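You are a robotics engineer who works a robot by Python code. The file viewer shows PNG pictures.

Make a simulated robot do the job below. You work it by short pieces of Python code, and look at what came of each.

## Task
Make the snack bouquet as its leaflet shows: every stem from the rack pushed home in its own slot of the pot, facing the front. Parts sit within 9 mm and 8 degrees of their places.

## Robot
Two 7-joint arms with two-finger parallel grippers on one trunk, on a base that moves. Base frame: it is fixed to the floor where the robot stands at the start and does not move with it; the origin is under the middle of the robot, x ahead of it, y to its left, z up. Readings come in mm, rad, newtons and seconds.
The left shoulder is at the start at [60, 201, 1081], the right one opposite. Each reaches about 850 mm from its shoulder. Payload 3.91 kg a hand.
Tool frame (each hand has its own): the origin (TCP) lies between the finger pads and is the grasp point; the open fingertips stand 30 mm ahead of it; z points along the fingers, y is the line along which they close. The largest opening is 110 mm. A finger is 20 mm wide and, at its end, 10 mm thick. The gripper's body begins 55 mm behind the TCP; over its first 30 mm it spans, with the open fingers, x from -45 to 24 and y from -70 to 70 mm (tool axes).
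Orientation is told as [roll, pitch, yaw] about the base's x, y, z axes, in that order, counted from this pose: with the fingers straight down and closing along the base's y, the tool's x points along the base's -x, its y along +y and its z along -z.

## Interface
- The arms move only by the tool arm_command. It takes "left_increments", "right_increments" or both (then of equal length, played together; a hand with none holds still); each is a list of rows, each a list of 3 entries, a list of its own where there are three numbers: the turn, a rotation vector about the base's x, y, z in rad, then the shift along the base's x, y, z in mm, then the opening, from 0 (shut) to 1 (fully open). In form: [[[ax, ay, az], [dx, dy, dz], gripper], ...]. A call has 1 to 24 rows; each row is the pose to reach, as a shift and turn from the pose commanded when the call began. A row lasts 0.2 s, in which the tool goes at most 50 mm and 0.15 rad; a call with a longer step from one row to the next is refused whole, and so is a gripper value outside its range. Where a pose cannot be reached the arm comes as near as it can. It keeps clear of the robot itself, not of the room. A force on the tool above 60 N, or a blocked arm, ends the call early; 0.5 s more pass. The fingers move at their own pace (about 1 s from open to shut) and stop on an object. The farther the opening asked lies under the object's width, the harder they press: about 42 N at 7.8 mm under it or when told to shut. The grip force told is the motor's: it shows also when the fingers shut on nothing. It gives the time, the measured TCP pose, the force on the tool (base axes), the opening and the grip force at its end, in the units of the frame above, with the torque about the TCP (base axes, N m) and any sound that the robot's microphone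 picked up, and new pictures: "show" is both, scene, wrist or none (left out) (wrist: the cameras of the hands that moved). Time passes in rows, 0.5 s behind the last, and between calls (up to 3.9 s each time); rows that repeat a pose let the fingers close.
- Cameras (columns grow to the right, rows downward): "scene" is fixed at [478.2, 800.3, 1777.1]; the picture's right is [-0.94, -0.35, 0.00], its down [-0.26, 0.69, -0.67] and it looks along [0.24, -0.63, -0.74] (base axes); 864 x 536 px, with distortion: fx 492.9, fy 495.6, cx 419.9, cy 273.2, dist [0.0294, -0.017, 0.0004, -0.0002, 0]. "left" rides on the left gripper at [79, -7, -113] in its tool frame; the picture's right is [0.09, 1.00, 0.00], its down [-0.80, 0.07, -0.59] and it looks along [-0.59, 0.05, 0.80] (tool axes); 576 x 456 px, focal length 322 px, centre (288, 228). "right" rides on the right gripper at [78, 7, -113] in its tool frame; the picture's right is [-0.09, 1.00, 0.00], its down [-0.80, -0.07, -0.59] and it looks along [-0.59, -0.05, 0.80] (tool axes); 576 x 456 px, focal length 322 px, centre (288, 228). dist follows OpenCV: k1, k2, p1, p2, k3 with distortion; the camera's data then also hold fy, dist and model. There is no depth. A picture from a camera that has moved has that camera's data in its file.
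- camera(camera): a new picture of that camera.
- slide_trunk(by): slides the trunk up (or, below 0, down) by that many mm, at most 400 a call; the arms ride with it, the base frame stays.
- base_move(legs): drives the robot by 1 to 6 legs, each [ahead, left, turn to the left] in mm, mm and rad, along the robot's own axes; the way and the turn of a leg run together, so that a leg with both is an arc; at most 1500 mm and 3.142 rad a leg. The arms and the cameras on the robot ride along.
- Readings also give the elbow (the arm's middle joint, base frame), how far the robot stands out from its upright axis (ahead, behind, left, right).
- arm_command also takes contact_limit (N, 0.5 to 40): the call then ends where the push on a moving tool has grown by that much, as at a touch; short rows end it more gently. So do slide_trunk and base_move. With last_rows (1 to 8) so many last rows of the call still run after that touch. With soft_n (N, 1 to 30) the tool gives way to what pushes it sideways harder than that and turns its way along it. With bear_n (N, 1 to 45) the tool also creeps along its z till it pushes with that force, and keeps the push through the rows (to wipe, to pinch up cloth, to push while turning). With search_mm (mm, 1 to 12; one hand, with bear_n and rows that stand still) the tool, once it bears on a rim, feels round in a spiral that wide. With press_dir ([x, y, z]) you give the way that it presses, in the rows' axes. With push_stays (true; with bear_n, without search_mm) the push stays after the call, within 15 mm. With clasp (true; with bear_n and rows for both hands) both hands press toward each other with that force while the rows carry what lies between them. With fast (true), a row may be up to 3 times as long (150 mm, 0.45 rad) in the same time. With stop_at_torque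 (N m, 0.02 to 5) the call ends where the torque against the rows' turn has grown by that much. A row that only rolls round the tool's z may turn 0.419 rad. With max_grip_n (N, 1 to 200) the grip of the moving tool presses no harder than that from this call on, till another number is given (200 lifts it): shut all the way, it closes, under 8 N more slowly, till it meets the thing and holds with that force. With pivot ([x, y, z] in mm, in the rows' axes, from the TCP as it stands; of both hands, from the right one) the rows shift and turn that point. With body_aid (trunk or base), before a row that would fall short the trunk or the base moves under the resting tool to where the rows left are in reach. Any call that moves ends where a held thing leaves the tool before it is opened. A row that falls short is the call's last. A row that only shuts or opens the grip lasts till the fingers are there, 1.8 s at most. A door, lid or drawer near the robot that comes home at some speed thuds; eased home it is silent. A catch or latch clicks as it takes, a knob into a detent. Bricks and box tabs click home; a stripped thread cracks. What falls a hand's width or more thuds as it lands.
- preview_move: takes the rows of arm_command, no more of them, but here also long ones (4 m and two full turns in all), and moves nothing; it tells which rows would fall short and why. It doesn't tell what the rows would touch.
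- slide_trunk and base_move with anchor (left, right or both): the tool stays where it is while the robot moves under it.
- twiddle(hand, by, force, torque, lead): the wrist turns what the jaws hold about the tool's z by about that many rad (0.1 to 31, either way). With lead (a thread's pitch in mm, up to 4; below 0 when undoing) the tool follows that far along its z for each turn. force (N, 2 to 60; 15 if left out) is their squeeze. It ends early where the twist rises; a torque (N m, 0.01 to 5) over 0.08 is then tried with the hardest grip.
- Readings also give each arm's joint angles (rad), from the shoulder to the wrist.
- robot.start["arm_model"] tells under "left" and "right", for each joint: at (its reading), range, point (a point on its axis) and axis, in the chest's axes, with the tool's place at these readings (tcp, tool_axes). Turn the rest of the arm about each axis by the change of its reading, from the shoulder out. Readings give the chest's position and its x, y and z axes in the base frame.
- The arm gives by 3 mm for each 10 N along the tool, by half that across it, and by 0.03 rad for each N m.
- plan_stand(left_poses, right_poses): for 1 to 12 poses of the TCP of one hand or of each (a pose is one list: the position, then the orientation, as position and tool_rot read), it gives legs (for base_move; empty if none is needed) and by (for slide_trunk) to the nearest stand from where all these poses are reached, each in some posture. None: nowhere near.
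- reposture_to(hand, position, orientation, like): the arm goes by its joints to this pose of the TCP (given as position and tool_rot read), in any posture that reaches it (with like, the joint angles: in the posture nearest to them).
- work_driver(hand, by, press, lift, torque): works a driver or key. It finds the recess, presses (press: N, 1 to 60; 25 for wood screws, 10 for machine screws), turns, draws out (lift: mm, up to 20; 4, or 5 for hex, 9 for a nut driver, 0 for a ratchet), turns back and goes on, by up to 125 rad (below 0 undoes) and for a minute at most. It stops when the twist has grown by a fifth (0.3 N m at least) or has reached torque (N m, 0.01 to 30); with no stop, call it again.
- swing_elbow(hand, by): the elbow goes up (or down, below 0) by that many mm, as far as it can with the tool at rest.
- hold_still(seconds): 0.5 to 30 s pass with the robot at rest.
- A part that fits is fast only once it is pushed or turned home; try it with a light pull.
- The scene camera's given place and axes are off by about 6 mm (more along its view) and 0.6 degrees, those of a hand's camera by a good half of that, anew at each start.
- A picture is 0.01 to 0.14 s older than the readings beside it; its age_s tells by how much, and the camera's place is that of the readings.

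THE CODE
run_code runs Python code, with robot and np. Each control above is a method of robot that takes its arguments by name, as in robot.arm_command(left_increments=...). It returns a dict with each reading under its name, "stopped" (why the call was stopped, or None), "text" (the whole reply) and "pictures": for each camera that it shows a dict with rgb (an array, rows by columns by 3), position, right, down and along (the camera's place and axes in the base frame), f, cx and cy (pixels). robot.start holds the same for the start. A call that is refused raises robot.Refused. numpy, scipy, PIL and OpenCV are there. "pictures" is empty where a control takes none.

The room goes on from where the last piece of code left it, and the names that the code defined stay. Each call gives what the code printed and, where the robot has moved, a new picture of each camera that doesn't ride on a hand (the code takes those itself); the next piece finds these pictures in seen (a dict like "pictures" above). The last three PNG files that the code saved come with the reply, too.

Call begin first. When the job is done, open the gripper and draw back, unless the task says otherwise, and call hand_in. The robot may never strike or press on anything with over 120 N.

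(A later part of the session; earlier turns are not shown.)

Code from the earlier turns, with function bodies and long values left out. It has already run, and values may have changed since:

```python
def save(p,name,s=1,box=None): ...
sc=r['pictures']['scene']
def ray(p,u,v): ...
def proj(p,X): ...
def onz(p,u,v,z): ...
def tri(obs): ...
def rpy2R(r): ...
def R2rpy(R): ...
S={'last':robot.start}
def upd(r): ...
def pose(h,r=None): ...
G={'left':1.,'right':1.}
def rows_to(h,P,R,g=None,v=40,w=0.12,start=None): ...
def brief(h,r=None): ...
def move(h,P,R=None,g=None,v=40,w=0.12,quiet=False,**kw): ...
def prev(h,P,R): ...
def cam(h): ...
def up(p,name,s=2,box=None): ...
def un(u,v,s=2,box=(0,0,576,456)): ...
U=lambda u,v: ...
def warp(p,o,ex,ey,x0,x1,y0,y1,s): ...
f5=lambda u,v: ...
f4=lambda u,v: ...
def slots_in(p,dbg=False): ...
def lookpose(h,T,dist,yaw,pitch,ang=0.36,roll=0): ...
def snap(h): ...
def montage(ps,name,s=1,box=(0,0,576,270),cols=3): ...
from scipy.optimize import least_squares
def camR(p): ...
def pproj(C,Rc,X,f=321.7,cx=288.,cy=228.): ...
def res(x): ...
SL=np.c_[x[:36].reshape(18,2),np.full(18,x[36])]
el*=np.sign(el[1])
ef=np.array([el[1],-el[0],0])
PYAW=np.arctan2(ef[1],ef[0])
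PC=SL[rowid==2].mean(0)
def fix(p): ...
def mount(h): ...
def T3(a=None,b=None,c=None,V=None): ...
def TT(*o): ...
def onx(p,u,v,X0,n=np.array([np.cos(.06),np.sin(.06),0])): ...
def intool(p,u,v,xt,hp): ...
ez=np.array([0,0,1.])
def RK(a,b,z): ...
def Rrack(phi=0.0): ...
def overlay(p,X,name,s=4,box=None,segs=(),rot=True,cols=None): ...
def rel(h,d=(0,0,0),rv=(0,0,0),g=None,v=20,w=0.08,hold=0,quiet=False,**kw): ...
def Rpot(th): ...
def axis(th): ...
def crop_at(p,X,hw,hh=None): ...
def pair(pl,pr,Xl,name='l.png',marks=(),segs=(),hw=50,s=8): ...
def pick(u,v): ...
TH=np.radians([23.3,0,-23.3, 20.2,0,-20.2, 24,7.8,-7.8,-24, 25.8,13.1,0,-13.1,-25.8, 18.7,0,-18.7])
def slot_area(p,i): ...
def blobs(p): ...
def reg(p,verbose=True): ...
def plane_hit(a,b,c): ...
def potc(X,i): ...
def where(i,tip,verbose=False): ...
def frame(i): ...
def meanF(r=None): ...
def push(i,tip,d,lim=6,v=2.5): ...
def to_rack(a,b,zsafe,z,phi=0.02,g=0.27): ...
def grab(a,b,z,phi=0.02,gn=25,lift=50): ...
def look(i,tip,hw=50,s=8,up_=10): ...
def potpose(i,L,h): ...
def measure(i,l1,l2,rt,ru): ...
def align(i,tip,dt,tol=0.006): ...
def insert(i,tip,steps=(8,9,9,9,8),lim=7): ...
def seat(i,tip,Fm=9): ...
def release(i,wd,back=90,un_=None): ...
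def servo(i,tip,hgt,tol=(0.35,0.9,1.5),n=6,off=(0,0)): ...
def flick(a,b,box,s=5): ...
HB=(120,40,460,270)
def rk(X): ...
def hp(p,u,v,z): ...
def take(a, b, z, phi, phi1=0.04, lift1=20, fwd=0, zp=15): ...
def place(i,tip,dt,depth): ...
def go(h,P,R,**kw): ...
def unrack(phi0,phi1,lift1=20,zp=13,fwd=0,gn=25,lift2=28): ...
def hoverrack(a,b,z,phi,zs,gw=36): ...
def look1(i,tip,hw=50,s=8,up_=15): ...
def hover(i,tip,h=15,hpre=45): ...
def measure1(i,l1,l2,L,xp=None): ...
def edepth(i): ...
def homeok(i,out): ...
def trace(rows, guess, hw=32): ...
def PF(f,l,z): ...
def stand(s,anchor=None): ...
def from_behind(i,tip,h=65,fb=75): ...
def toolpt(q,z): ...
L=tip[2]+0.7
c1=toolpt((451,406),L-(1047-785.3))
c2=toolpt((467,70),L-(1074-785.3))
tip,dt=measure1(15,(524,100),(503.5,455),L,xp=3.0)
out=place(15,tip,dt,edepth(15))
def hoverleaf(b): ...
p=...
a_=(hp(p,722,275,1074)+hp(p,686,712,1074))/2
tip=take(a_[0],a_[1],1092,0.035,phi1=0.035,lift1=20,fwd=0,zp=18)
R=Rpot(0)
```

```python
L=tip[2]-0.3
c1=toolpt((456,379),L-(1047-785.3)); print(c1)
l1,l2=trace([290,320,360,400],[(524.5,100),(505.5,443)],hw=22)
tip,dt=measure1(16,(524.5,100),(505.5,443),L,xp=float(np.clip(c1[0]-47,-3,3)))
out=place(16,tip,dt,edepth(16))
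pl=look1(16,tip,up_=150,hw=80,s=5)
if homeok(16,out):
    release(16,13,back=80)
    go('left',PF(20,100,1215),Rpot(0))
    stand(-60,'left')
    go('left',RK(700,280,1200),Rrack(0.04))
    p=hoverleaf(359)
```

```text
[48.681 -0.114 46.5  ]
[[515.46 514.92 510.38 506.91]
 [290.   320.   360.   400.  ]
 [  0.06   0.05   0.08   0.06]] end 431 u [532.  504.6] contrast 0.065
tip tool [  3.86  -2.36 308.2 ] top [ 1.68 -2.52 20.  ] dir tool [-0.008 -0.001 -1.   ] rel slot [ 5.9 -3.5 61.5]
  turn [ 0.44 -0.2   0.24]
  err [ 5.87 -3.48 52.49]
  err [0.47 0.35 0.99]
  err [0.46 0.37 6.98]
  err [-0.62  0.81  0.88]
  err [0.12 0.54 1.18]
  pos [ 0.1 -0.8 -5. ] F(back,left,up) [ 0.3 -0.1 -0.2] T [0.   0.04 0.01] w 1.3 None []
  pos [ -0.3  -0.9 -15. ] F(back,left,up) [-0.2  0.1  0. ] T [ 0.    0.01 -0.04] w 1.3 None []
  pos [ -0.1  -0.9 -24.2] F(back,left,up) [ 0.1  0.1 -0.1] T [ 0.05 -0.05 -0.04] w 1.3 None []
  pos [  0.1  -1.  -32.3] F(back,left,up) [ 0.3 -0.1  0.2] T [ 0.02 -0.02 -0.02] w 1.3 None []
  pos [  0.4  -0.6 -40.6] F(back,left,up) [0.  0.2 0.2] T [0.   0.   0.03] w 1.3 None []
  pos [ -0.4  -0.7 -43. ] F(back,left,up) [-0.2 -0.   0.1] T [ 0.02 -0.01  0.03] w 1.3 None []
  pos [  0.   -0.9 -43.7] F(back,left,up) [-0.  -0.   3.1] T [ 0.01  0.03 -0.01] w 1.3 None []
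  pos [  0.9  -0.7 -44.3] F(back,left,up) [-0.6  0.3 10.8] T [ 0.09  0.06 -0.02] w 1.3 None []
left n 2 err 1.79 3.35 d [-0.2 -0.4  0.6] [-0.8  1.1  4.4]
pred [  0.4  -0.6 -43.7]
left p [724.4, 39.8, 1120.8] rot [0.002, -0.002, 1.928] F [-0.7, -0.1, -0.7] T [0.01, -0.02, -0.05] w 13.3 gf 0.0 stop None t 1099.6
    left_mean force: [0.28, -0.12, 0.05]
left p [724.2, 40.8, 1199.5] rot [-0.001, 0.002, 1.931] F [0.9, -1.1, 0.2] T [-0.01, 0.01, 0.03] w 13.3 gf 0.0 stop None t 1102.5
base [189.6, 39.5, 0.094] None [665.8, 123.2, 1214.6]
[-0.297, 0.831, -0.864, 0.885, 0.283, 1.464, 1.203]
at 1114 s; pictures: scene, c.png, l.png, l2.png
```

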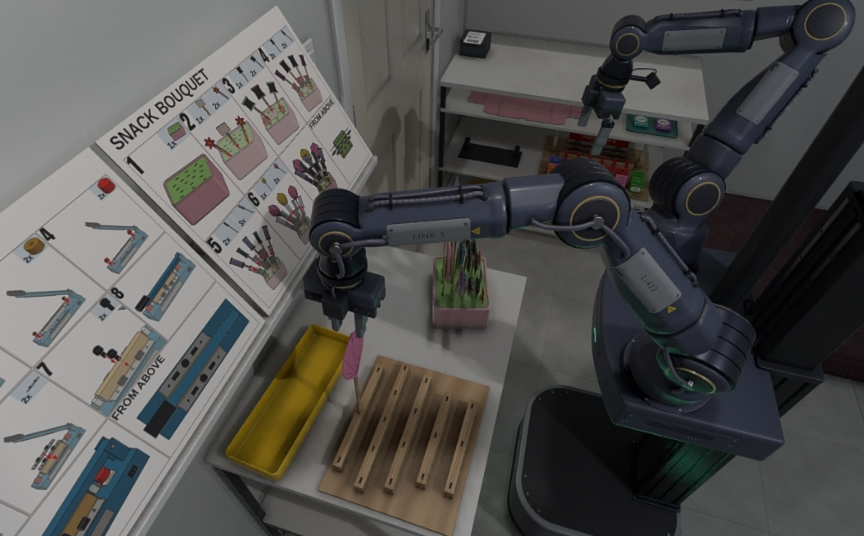

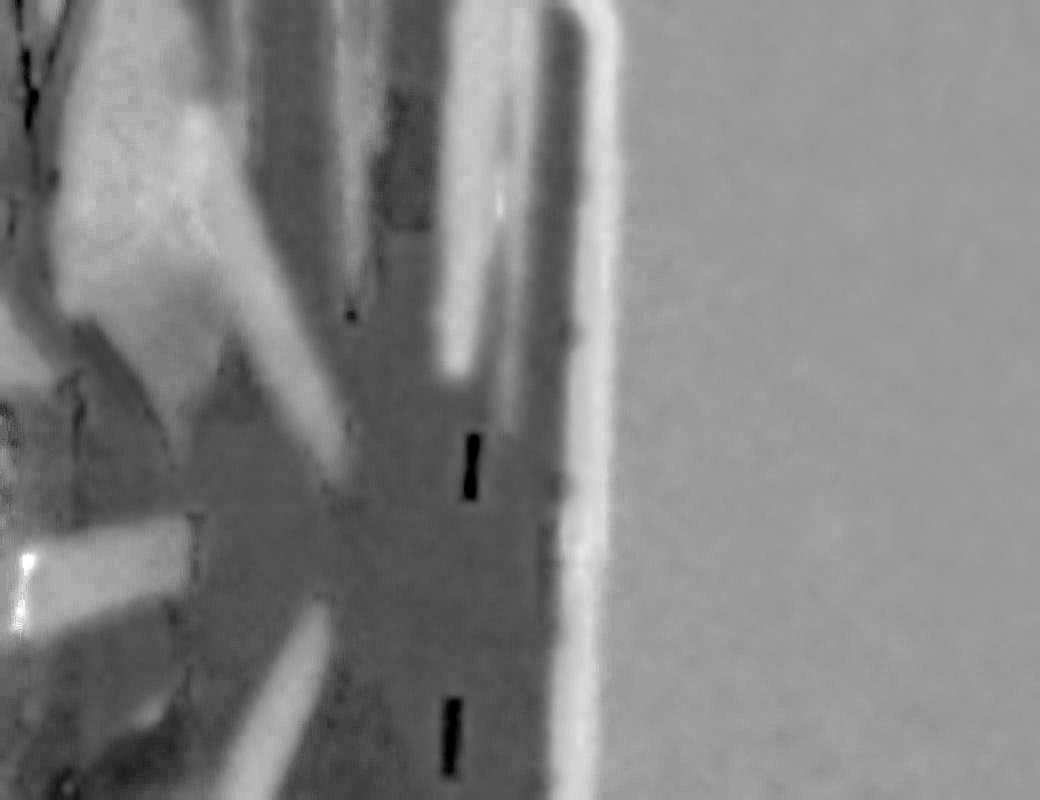

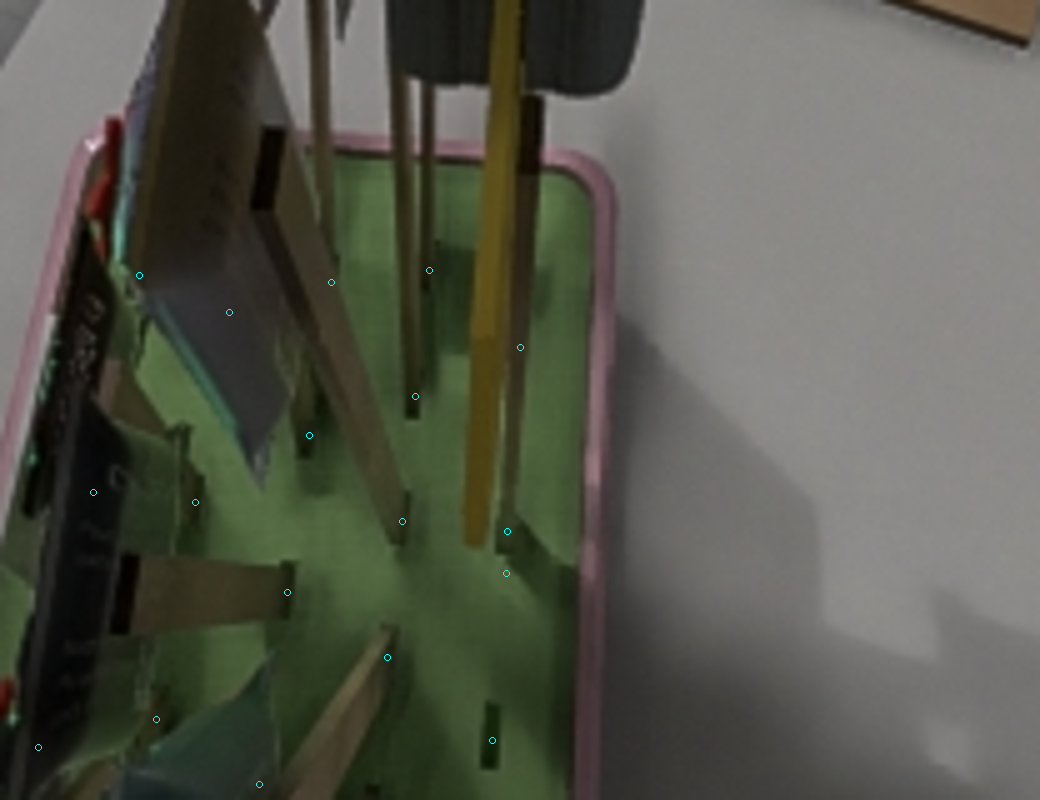

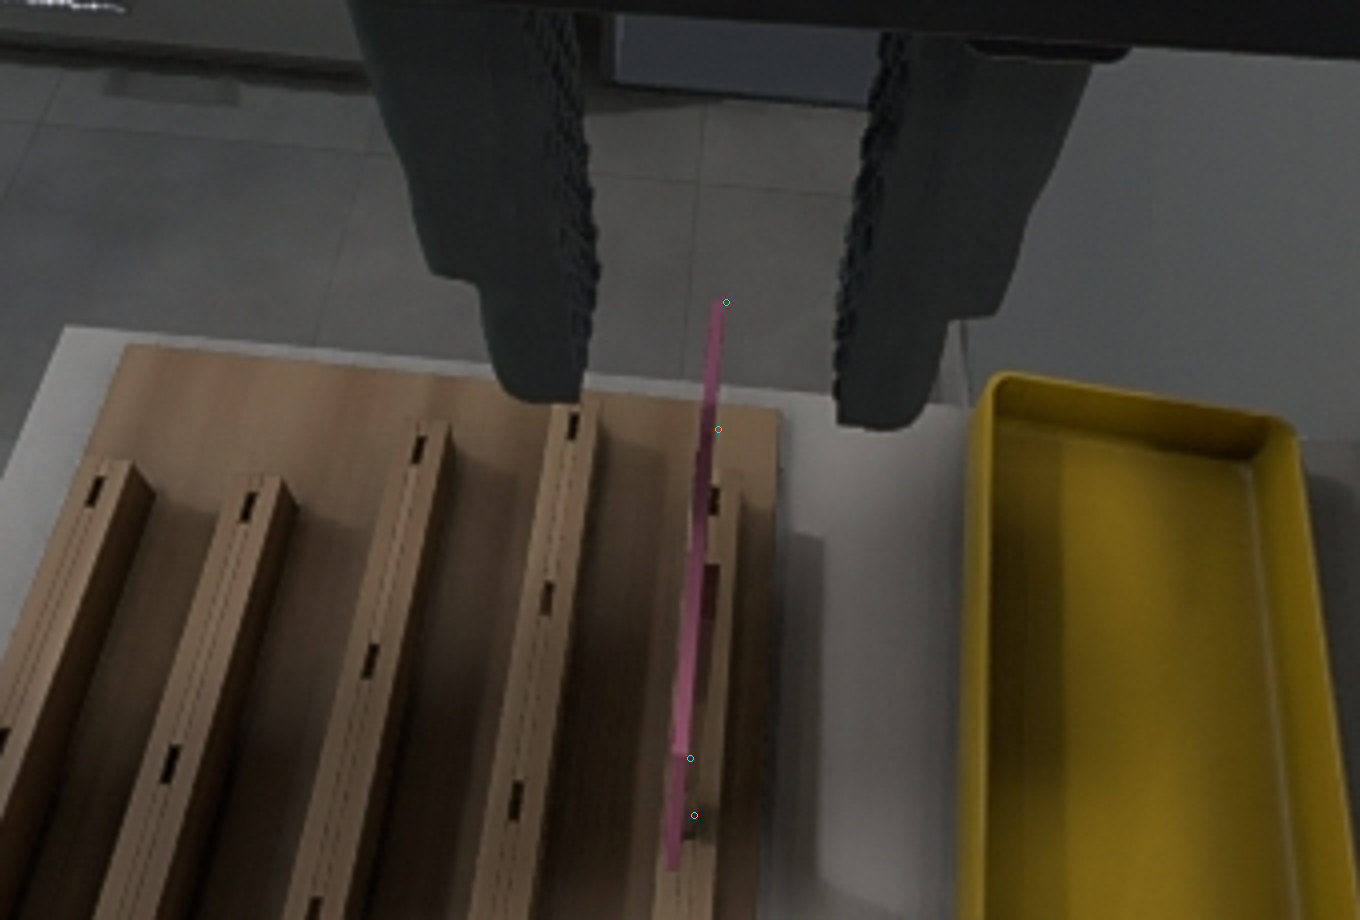

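```python
a_=(hp(p,718,300,1074)+hp(p,680,753,1074))/2; print(a_)
tip=take(a_[0],a_[1],1092,0.035,phi1=0.035,lift1=20,fwd=0,zp=18)
tip[1]=-2.3; tip[0]=3
go('left',RK(735,359,1145),Rrack(0.02),v=15)
go('left',RK(715,260,1235),Rrack(0.0))
go('left',PF(85,190,1235),Rpot(0))
stand(-280,'left')
go('left',PF(80,0,1232),Rpot(0))
stand(-460,'left')
go('left',PF(78,-70,1232),Rpot(0))
R=Rpot(TH[17]); Pe=SL[17]+axis(TH[17])*55-R@tip
go('left',Pe+ef*25,R,v=25)
go('left',Pe+ef*7,R,v=10,contact_limit=3)
pl=look1(17,tip,up_=0); print(S['last']['left_joint angles'])
```

```text
[ 787.027  359.47  1074.   ]
left p [764.3, 407.9, 1091.7] rot [-0.038, 0.0, 1.633] F [-0.3, 0.4, 0.3] T [0.03, 0.02, -0.01] w 30.3 gf 0.0 stop None t 1116.5
left p [762.8, 407.0, 1093.4] rot [-0.034, 0.0, 1.631] F [-0.8, 0.0, 2.4] T [-0.04, 0.01, 0.0] w 1.8 gf 10.5 stop None t 1119.6
    left_mean force: [0.02, 0.02, 0.72]
left p [763.0, 409.0, 1113.2] rot [-0.034, 0.0, 1.631] F [0.7, -0.4, -0.3] T [-0.07, 0.02, 0.04] w 1.8 gf 10.8 stop None t 1120.9
    left_mean force: [-0.09, 0.21, 0.07]
left p [762.8, 408.8, 1113.3] rot [-0.036, 0.0, 1.631] F [-0.5, -0.5, 0.1] T [0.01, -0.05, 0.02] w 1.4 gf 23.8 stop None t 1121.8
    left_mean force: [0.23, -0.13, 0.05]
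left p [761.4, 407.5, 1139.6] rot [-0.034, -0.002, 1.633] F [0.5, 0.7, 0.3] T [-0.04, 0.05, -0.04] w 1.4 gf 23.4 stop None t 1123.1
    left_mean force: [-0.42, 0.03, -0.05]
base [212.4, -176.2, 0.102] None [694.4, 231.6, 1236.1]
base [227.7, -359.3, 0.097] None [758.7, 52.0, 1230.1]
left n 1 err 0.01 0.01 d [-0.  -0.2 -0.1] [-1.4  0.1  0.3]
pred [ 6.5 -0.7 54. ]
[-0.616, 0.969, -1.026, 0.778, 0.117, 1.716, 1.724]
at 1142 s; pictures: scene, l.png
```

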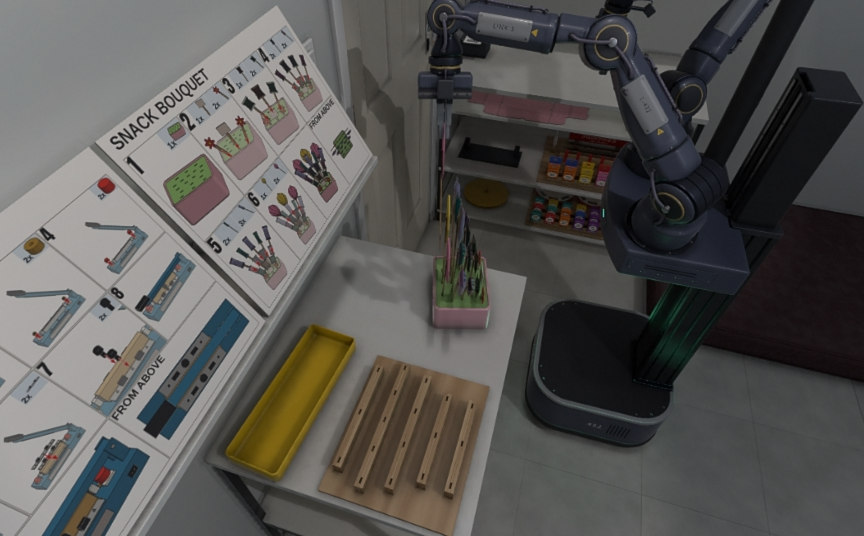

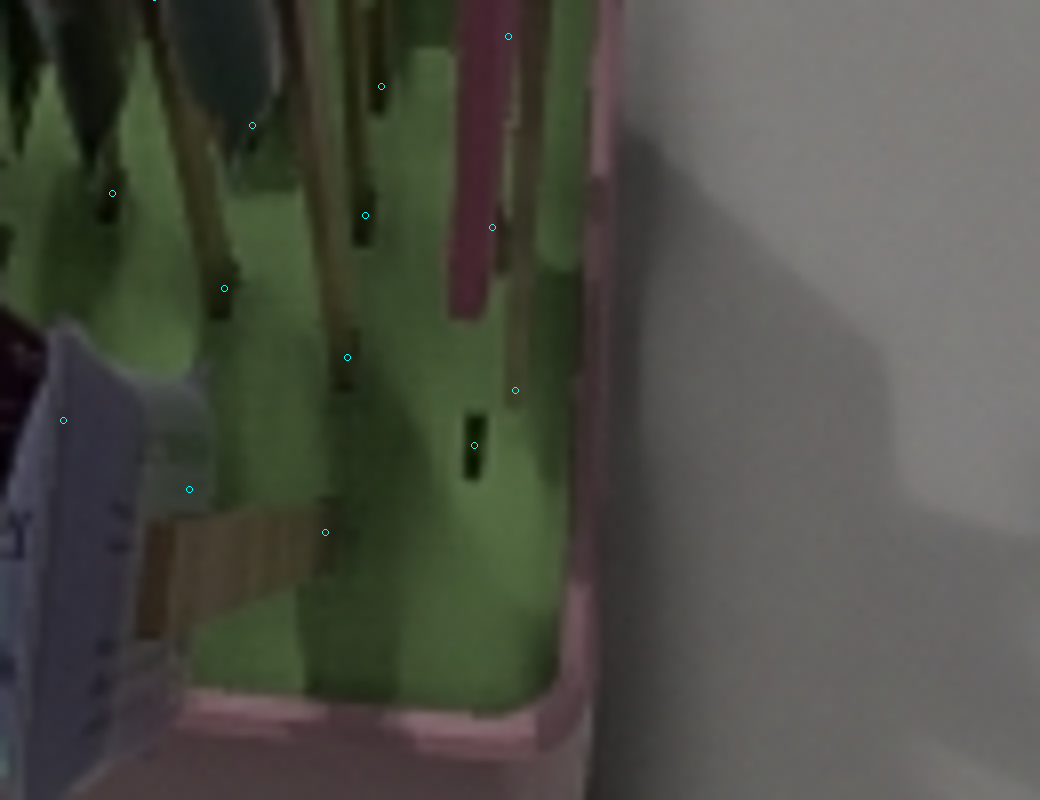

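```python
L=tip[2]+0.3
c1=toolpt((466,319),L-(1047-785.3)); print(c1)
l1,l2=trace([300,330,360,385],[(534.5,60),(513.5,408)],hw=20)
tip,dt=measure1(17,(534.5,60),(513.5,408),L,xp=float(np.clip(c1[0]-47,-3,3)))
align(17,tip,dt,tol=0.01)
servo(17,tip,20,tol=(1,2,3),n=1,off=(7,0))
e=servo(17,tip,7,tol=(0.6,0.9,1.5),off=(7,0)); reg(S['pl0'] if 'pl0' in S else snap('left'))
rel('left',-frame(17)@(e+[7,0,2.5]),v=4,quiet=True)
pl=look1(17,tip,up_=0,hw=25,s=16)
```

```text
[46.831 -0.069 46.   ]
[[522.17 518.71 517.89 516.77]
 [300.   330.   360.   385.  ]
 [  0.09   0.08   0.07   0.06]] end 402 u [535.9 515.4] contrast 0.083
tip tool [  2.48  -2.25 307.7 ] top [-0.17 -2.73 20.  ] dir tool [-0.009 -0.002 -1.   ] rel slot [ 6.5 -0.1 53.7]
  turn [ 0.79 -0.28  0.17]
  turn [-0.37  0.27  0.01]
  err [ 0.17 -0.6  34.63]
  err [ 0.98 -0.64 -1.14]
  err [ 1.   -0.64 11.95]
  err [ 0.19 -0.43  0.5 ]
left n 1 err 0.01 0.02 d [ 0.4 -0.3 -0.2] [-2.2 -2.3 -0.6]
no slots seen left
Traceback (most recent call last):
  File "code80", line 10, in <module>
    pl=look1(17,tip,up_=0,hw=25,s=16)
  File "code55", line 3, in look1
    pl=reg(snap('left')); Tw=pl['tcpv']+pl['Rv']@tip
                             ~~^^^^^^^^
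KeyError: 'tcpv'
at 1149 s; pictures: scene, c.png
```

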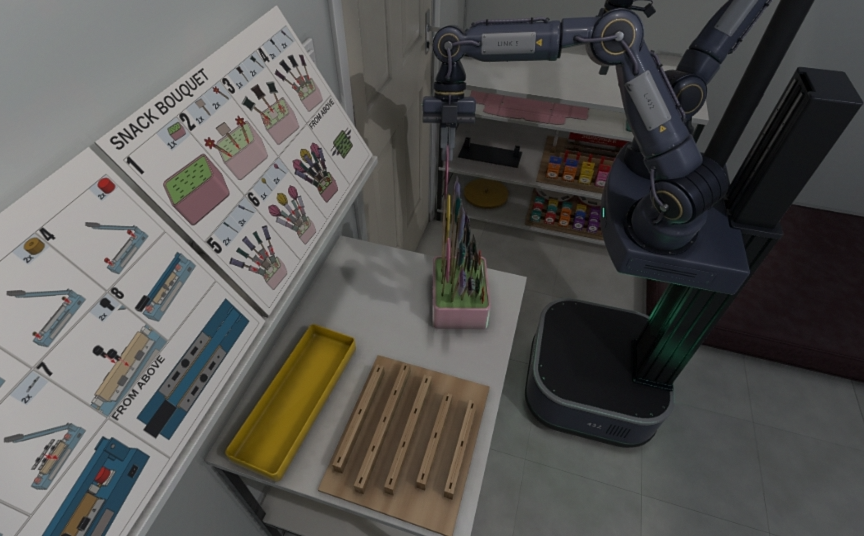

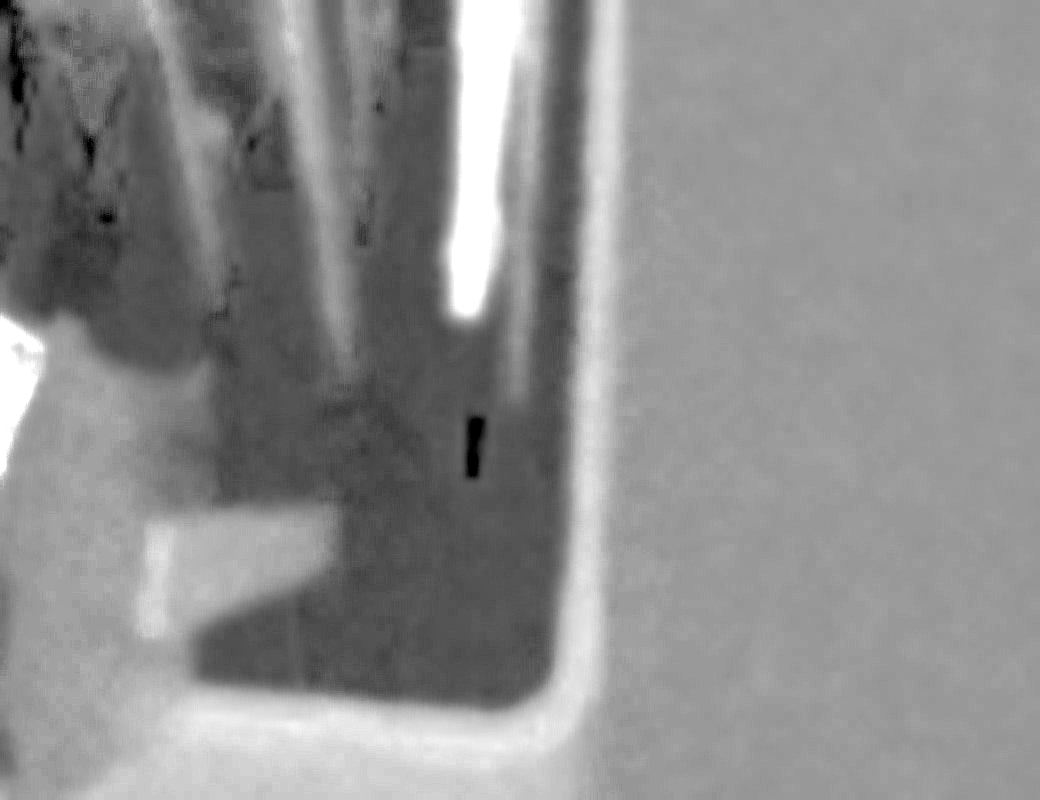

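```python
_reg=reg
def reg(p,verbose=True):
    q=_reg(p,verbose)
    if 'tcpv' not in q and q['hand']=='left':
        q=dict(q); t,Rm=mount('left'); Rt=camR(q)@Rm.T; q['Rv']=Rt; q['tcpv']=q['position']-Rt@t
    return q
pl=look1(17,tip,up_=0,hw=25,s=16)
```

```text
no slots seen left
pred [-0.5  1.9  4.5]
at 1150 s; pictures: scene, l.png
```

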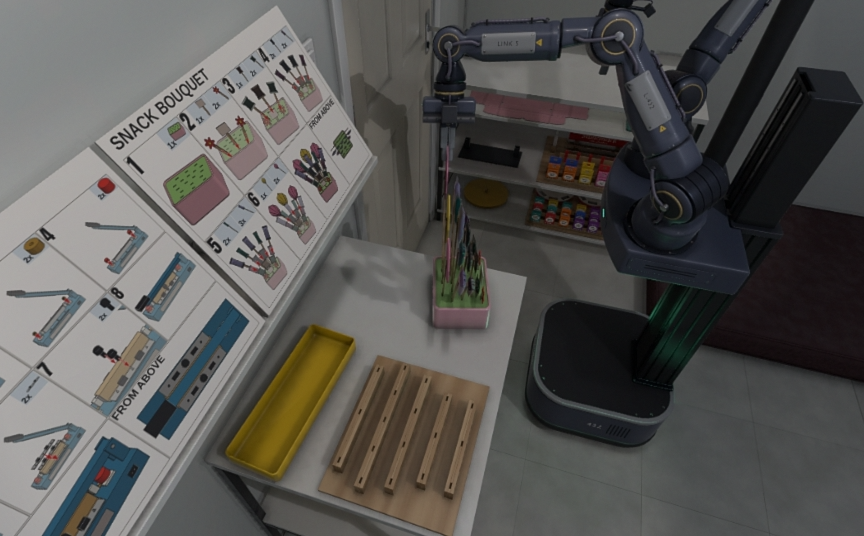

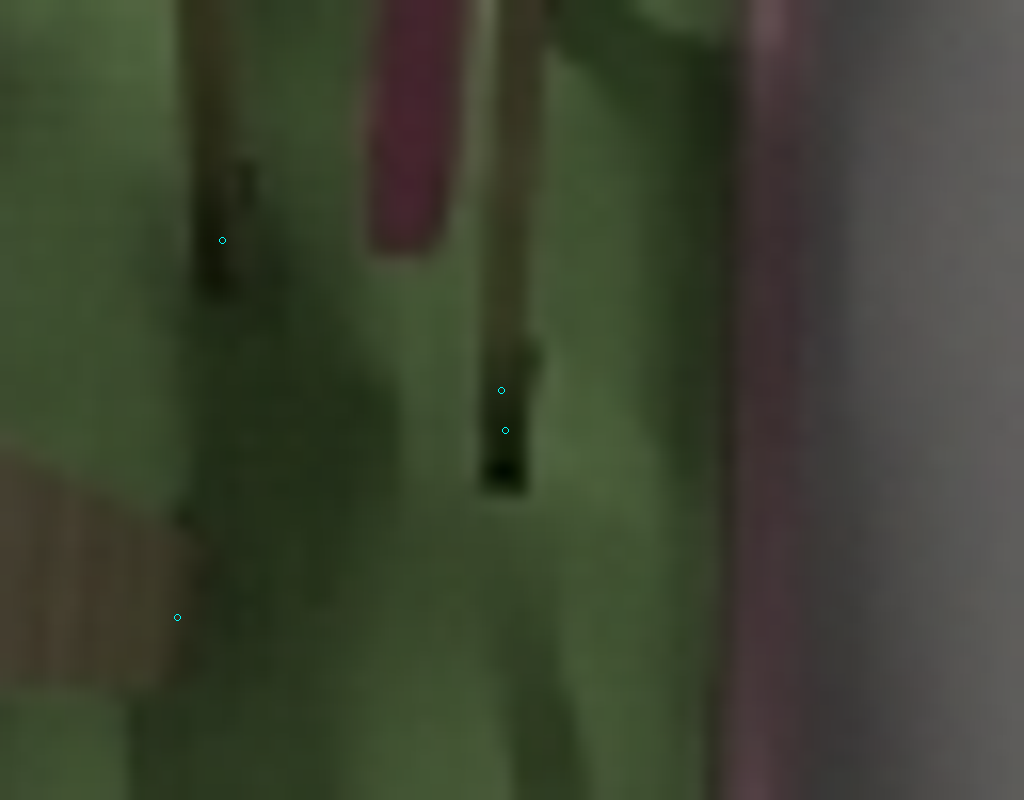

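```python
rel('left',ef*1.0,quiet=True)
pl=look1(17,tip,up_=0,hw=25,s=16)
```

```text
no slots seen left
pred [-0.5  1.9  4.8]
at 1151 s; pictures: scene, l.png
```

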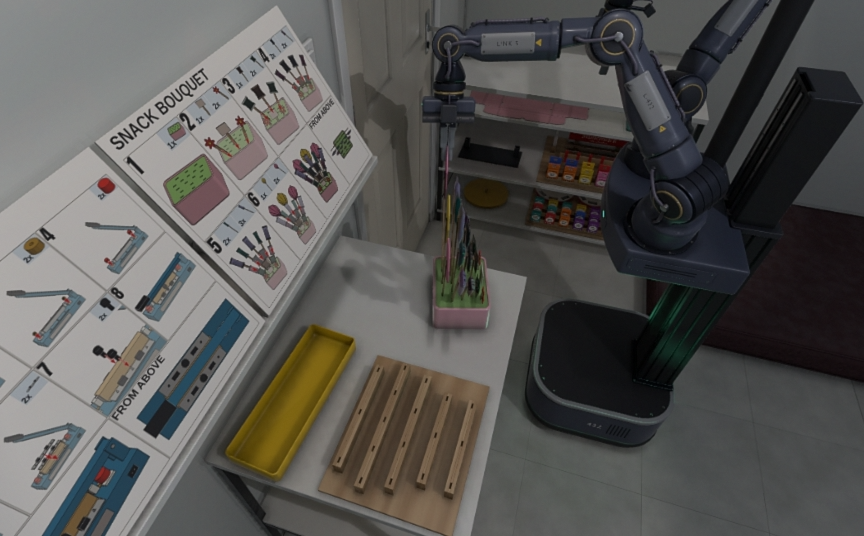

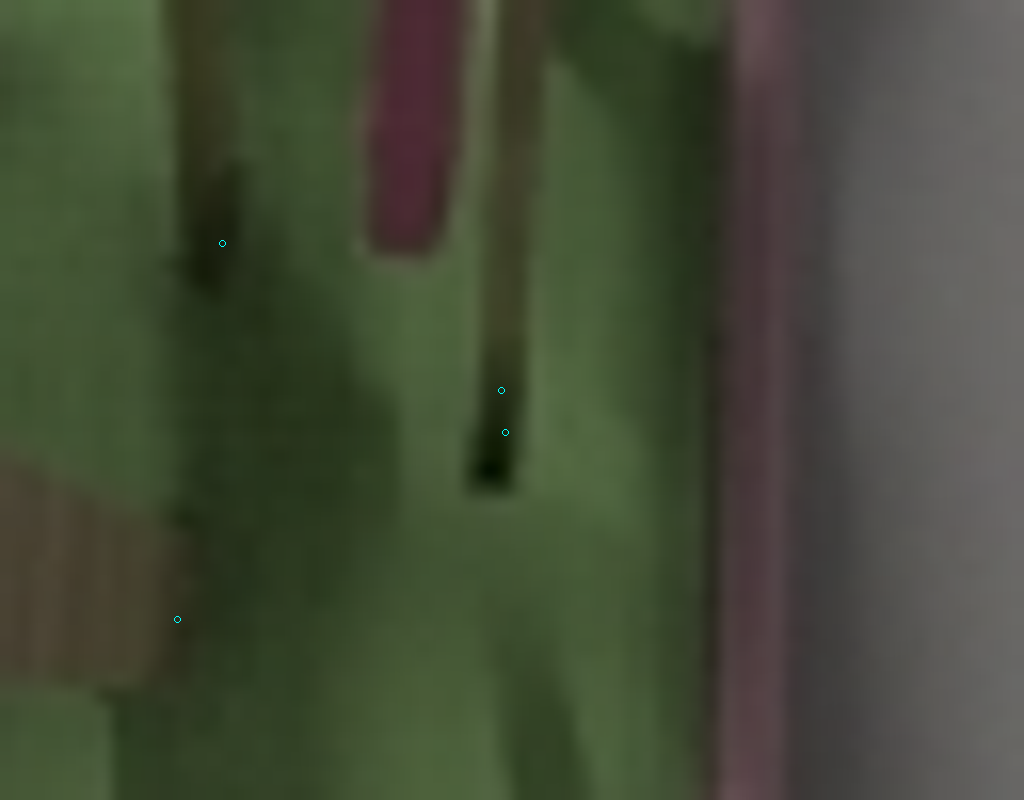

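```python
rel('left',frame(17)@[0,-1.2,-1.5],quiet=True)
ok=insert(17,tip,steps=(8,9,9,9,8,8))
out=seat(17,tip) if ok else None
pl=look1(17,tip,up_=150,hw=80,s=5)
```

```text
no slots seen left
  pos [ 1.9 -0.3 -4.9] F(back,left,up) [ 0.  -0.1 -0.3] T [ 0.   -0.01 -0.02] w 1.4 None []
no slots seen left
  pos [ -1.3   1.5 -15.1] F(back,left,up) [-0.   0.1 -0.3] T [ 0.05  0.   -0.  ] w 1.4 None []
no slots seen left
  pos [  0.2   1.6 -21.6] F(back,left,up) [ 0.   0.1 -0.2] T [-0.02  0.02  0.06] w 1.4 None []
no slots seen left
  pos [ -1.    1.8 -31.8] F(back,left,up) [ 0.1 -0.1 -0.1] T [-0.02  0.03  0.02] w 1.4 None []
no slots seen left
  pos [  0.6   0.6 -39.4] F(back,left,up) [-0.1  0.2 -0.1] T [-0.02  0.02 -0.02] w 1.4 None []
no slots seen left
  pos [  0.4   0.6 -47.6] F(back,left,up) [-0.5  0.2  0.1] T [0.06 0.01 0.01] w 1.4 None []
no slots seen left
  pos [  0.7   1.2 -50.1] F(back,left,up) [ 0.  -0.3 -0.1] T [0.07 0.02 0.01] w 1.4 None []
no slots seen left
  pos [  0.2   0.3 -51.8] F(back,left,up) [-0.2  0.2  3.8] T [0.11 0.08 0.01] w 1.4 None []
no slots seen left
  pos [  0.4   0.3 -51.8] F(back,left,up) [-0.3  0.4  8.4] T [0.1  0.09 0.01] w 1.4 None []
no slots seen left
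  pos [  1.9   1.2 -50.8] F(back,left,up) [-0.6  0.3 15.4] T [ 0.14  0.1  -0.  ] w 1.4 None []
no slots seen left
pred [  1.9   1.2 -50.7]
at 1166 s; pictures: scene, l.png
```

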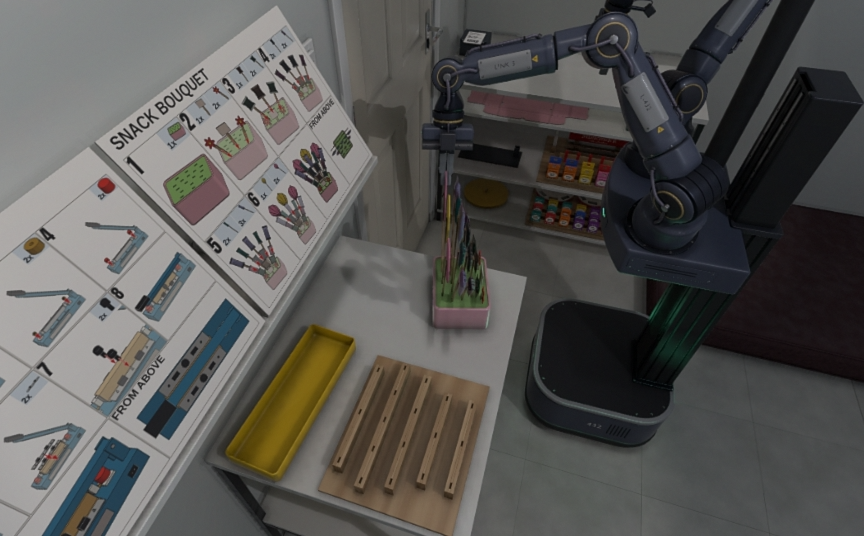

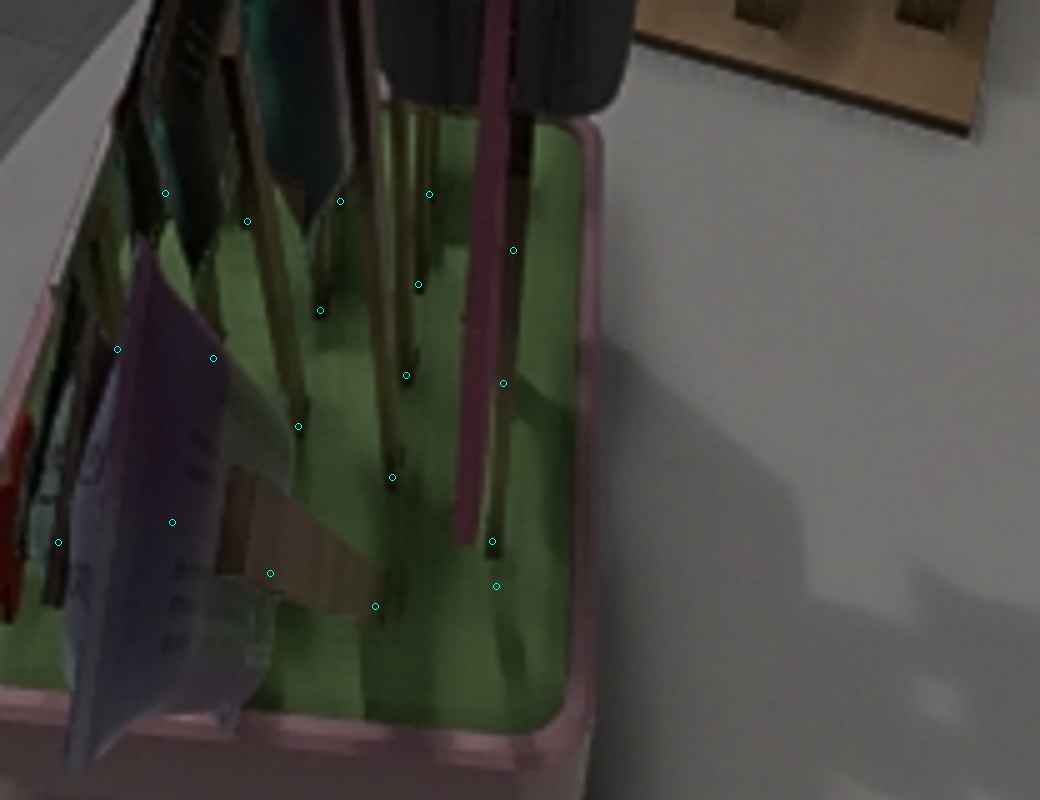

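```python
release(17,13,back=80)
go('left',PF(0,-110,1230),Rpot(0))
go('left',PF(-130,-60,1250),rpy2R([0,0,1.0]))
r=upd(robot.base_move(legs=[[-200,60,0]])); print(r['robot x, y, heading'],r['stopped'])
G['left']=1.0
P,R=lookpose('left',PF(0,0,965),440,PYAW,-0.82,ang=0.33); print(P)
go('left',P+[-30,0,60],R); go('left',P,R)
F1=fix(snap('left')); overlay(F1,[],'l.png',4,(130,0,470,270));
```

```text
left p [765.7, -77.2, 1098.9] rot [-0.001, -0.338, 1.928] F [-0.6, -0.4, 0.4] T [-0.04, -0.02, -0.05] w 13.2 gf 0.0 stop None t 1167.8
    left_mean force: [-0.34, -0.29, 0.19]
left p [776.2, -102.6, 1170.6] rot [-0.001, -0.338, 1.928] F [-0.3, 0.4, 0.8] T [-0.02, 0.01, 0.01] w 13.2 gf 0.0 stop None t 1171.3
[21.8, -318.9, 0.099] None
[ 431.697  -64.591 1125.404]
at 1180 s; pictures: scene, l.png
```

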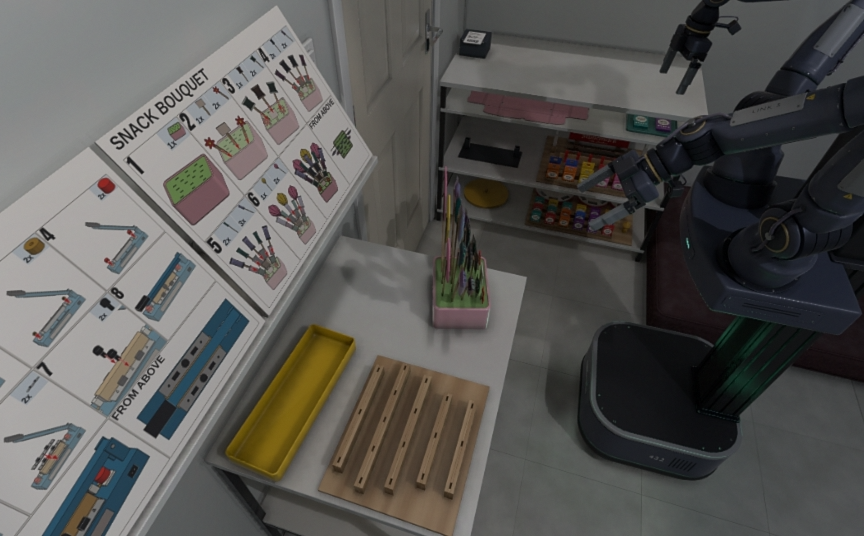

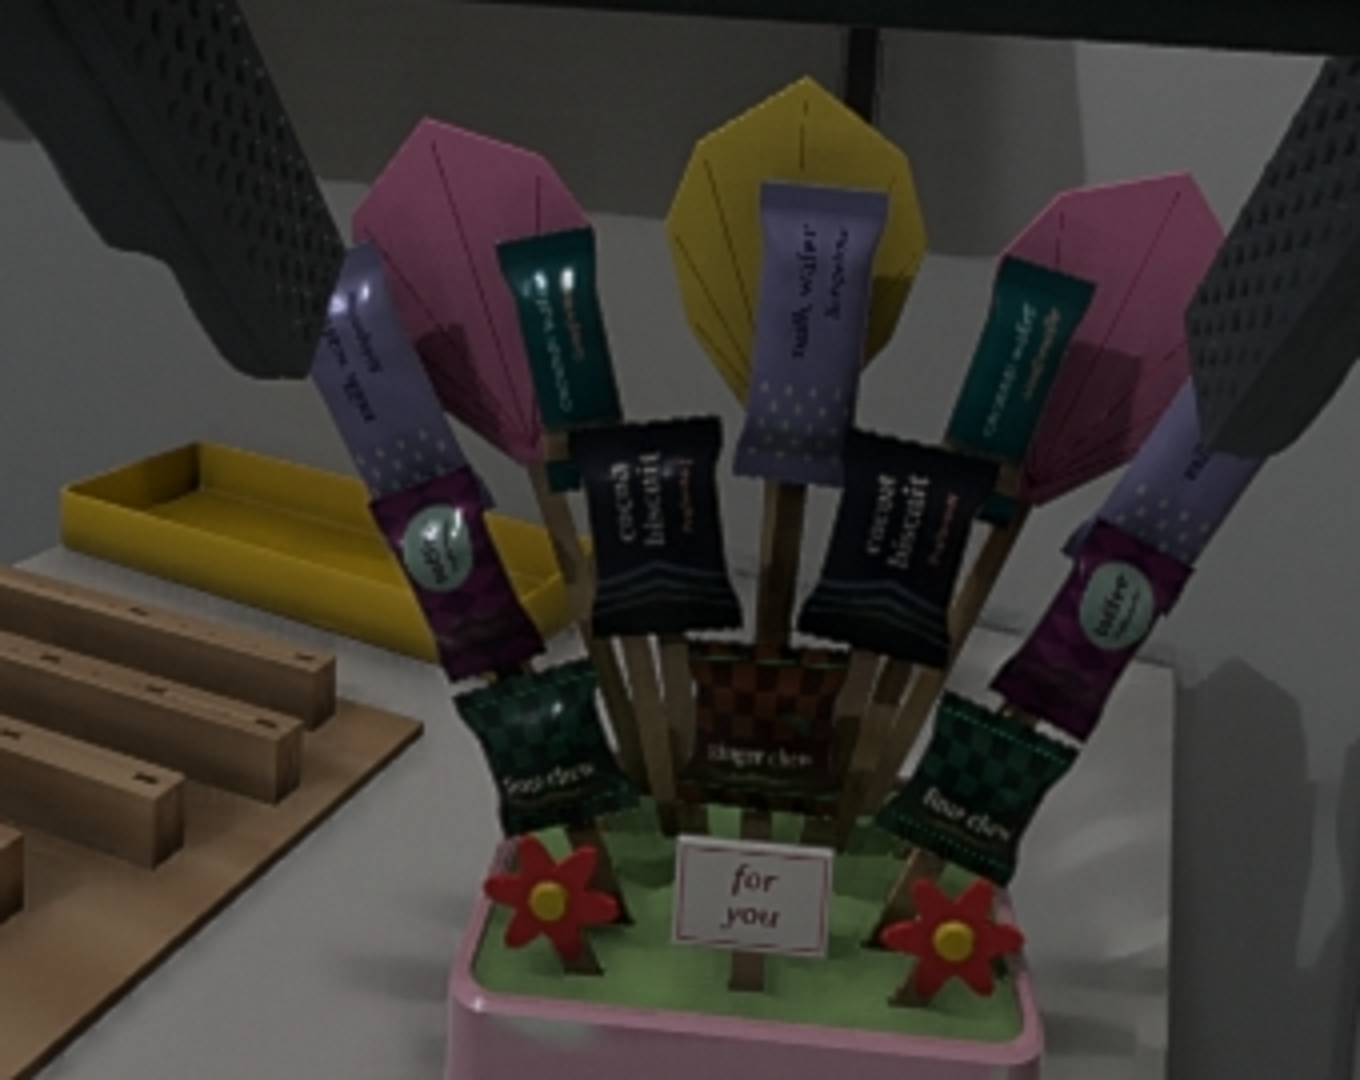

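```python
P,R=lookpose('left',PF(0,0,985),500,PYAW-0.2,-0.78,ang=0.27); print(P)
go('left',P,R)
F2=fix(snap('left')); overlay(F2,[],'l.png',5,(150,0,450,220));
```

```text
[ 386.883  -18.333 1209.011]
at 1182 s; pictures: scene, l.png
```

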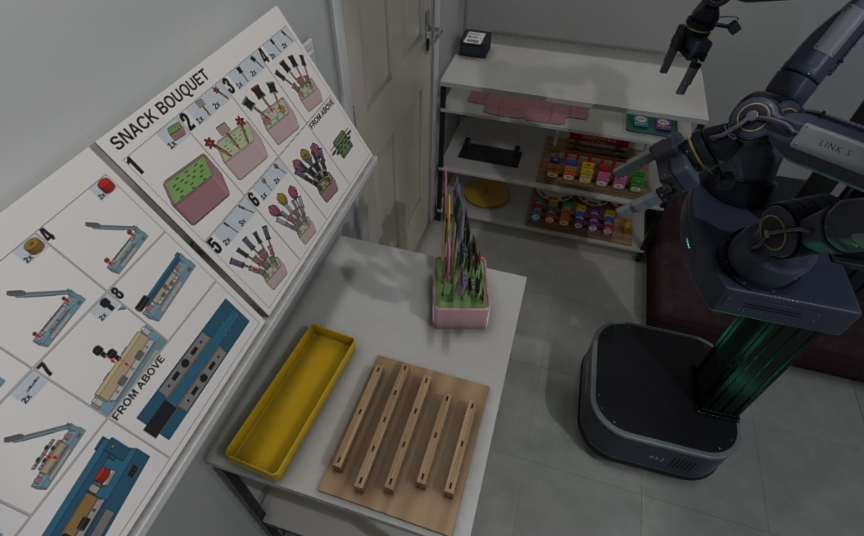

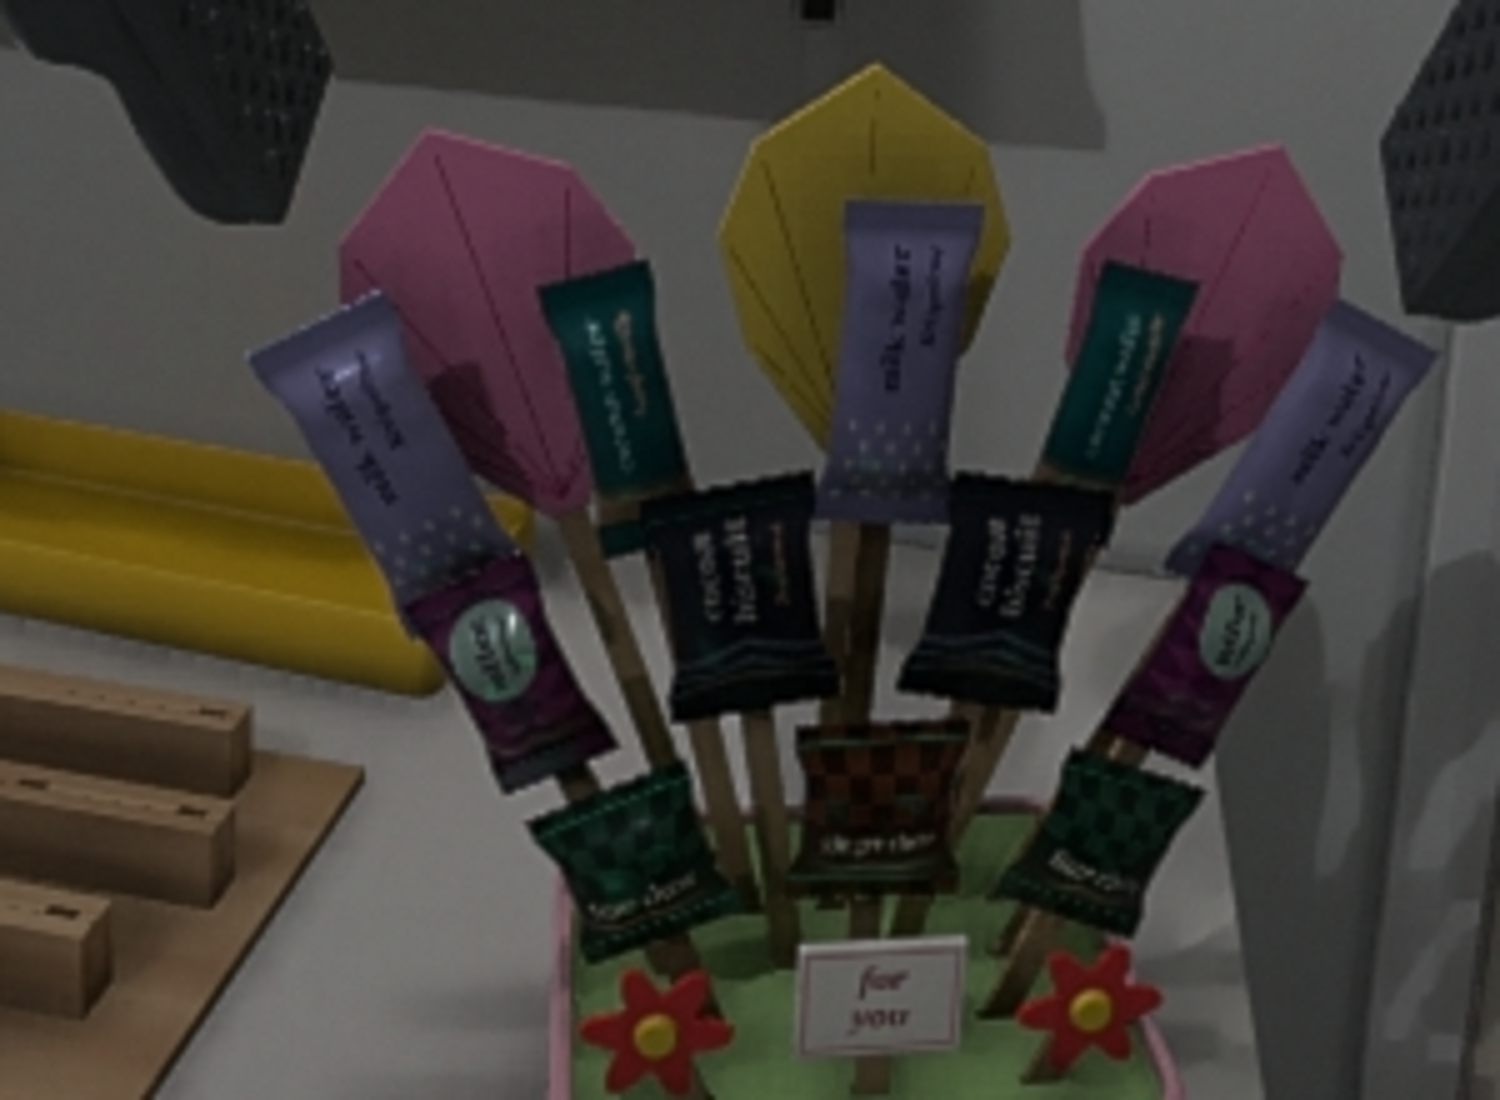

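```python
B2=(150,0,450,220)
# name: slot, pixel in F2, offset in front of the stick, pixel in the leaflet
D={'flowerL':(0,(655,1034),6,(289,705)),'card':(1,(882,939),4,(415,671)),'flowerR':(2,(1089,1010),6,(538,731)),
'greenL':(3,(606,791),7,(274,567)),'brown':(4,(882,722),7,(423,550)),'greenR':(5,(1140,770),7,(575,600)),
'purpleL':(6,(462,577),9,(205,448)),'darkL':(7,(728,487),7,(358,406)),'darkR':(8,(1034,483),7,(515,425)),'purpleR':(9,(1262,562),9,(672,495)),
'lavL':(10,(312,323),8,(122,286)),'tealL':(11,(594,273),8,(292,277)),'lavM':(12,(914,204),8,(447,250)),'tealR':(13,(1151,273),8,(605,305)),'lavR':(14,(1388,325),8,(772,353)),
'pinkL':(15,(430,128),3,(198,174)),'yellow':(16,(876,62),3,(459,159)),'pinkR':(17,(1282,145),3,(722,226))}
Q=[];UV=[]
for k,(i,q,off,lq) in D.items():
    o,w=ray(F2,*un(*q,5,B2)); lean=0
    for it in range(3):
        X=o+w*(((SL[i]-o)@ef-off-lean)/(w@ef)); lean=0.018*((X-SL[i])@axis(TH[i]))
    c=potc(X,i); Xn=SL[i]-ef*off+axis(TH[i])*c[2]
    Q.append([(Xn-PC)@ef,(Xn-PC)@el,Xn[2]-PC[2]]); UV.append(lq); print(k,'along %.1f side %.1f angle off %.1f deg'%(c[2],c[1],np.degrees(c[1]/(c[2]+45))))
Q=np.array(Q);UV=np.array(UV,float)
def f(x):
    u0,v0,s,az,e_,ro=x; f_,l_,z_=Q.T
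    u=s*(-l_*np.cos(az)+f_*np.sin(az)); v=-s*(z_*np.cos(e_)+(f_*np.cos(az)+l_*np.sin(az))*np.sin(e_))
    return np.c_[u0+u+ro*v-UV[:,0],v0+v-ro*u-UV[:,1]].ravel()
s=least_squares(f,[440,700,2,0.23,0.5,0]); print(s.x); print((f(s.x).reshape(-1,2)/s.x[2]).round(1).T)
sn=robot.camera(camera='scene')['pictures']['scene']; flick(sc,sn,(190,230,540,536),3).save('a.png')
```

```text
flowerL along 31.4 side -0.2 angle off -0.1 deg
card along 52.2 side 1.0 angle off 0.6 deg
flowerR along 29.4 side 2.3 angle off 1.8 deg
greenL along 91.8 side 2.3 angle off 0.9 deg
brown along 103.2 side 0.7 angle off 0.3 deg
greenR along 91.4 side -1.8 angle off -0.8 deg
purpleL along 152.2 side 3.8 angle off 1.1 deg
darkL along 164.3 side 5.8 angle off 1.6 deg
darkR along 164.2 side -5.7 angle off -1.6 deg
purpleR along 150.9 side -2.7 angle off -0.8 deg
lavL along 227.2 side 6.2 angle off 1.3 deg
tealL along 224.0 side 6.0 angle off 1.3 deg
lavM along 238.3 side -8.0 angle off -1.6 deg
tealR along 224.4 side -4.3 angle off -0.9 deg
lavR along 226.0 side -5.0 angle off -1.0 deg
pinkL along 267.2 side 6.9 angle off 1.3 deg
yellow along 273.9 side 0.5 angle off 0.1 deg
pinkR along 266.4 side -6.9 angle off -1.3 deg
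[439.559 727.927   2.131   0.229   0.423  -0.002]
[[-0.9  0.2  1.  -0.8  1.1  1.3 -2.1 -0.6  0.7 -1.2  1.6 -2.4  0.3  1.6 -1.8  1.4  1.1 -0.6]
 [-0.5 -0.9  0.4  1.9  1.3  0.7 -2.6  1.7  0.2 -2.2  0.1 -0.7  0.9  0.4 -1.  -0.  -0.   0. ]]
at 1182 s; pictures: a.png
```

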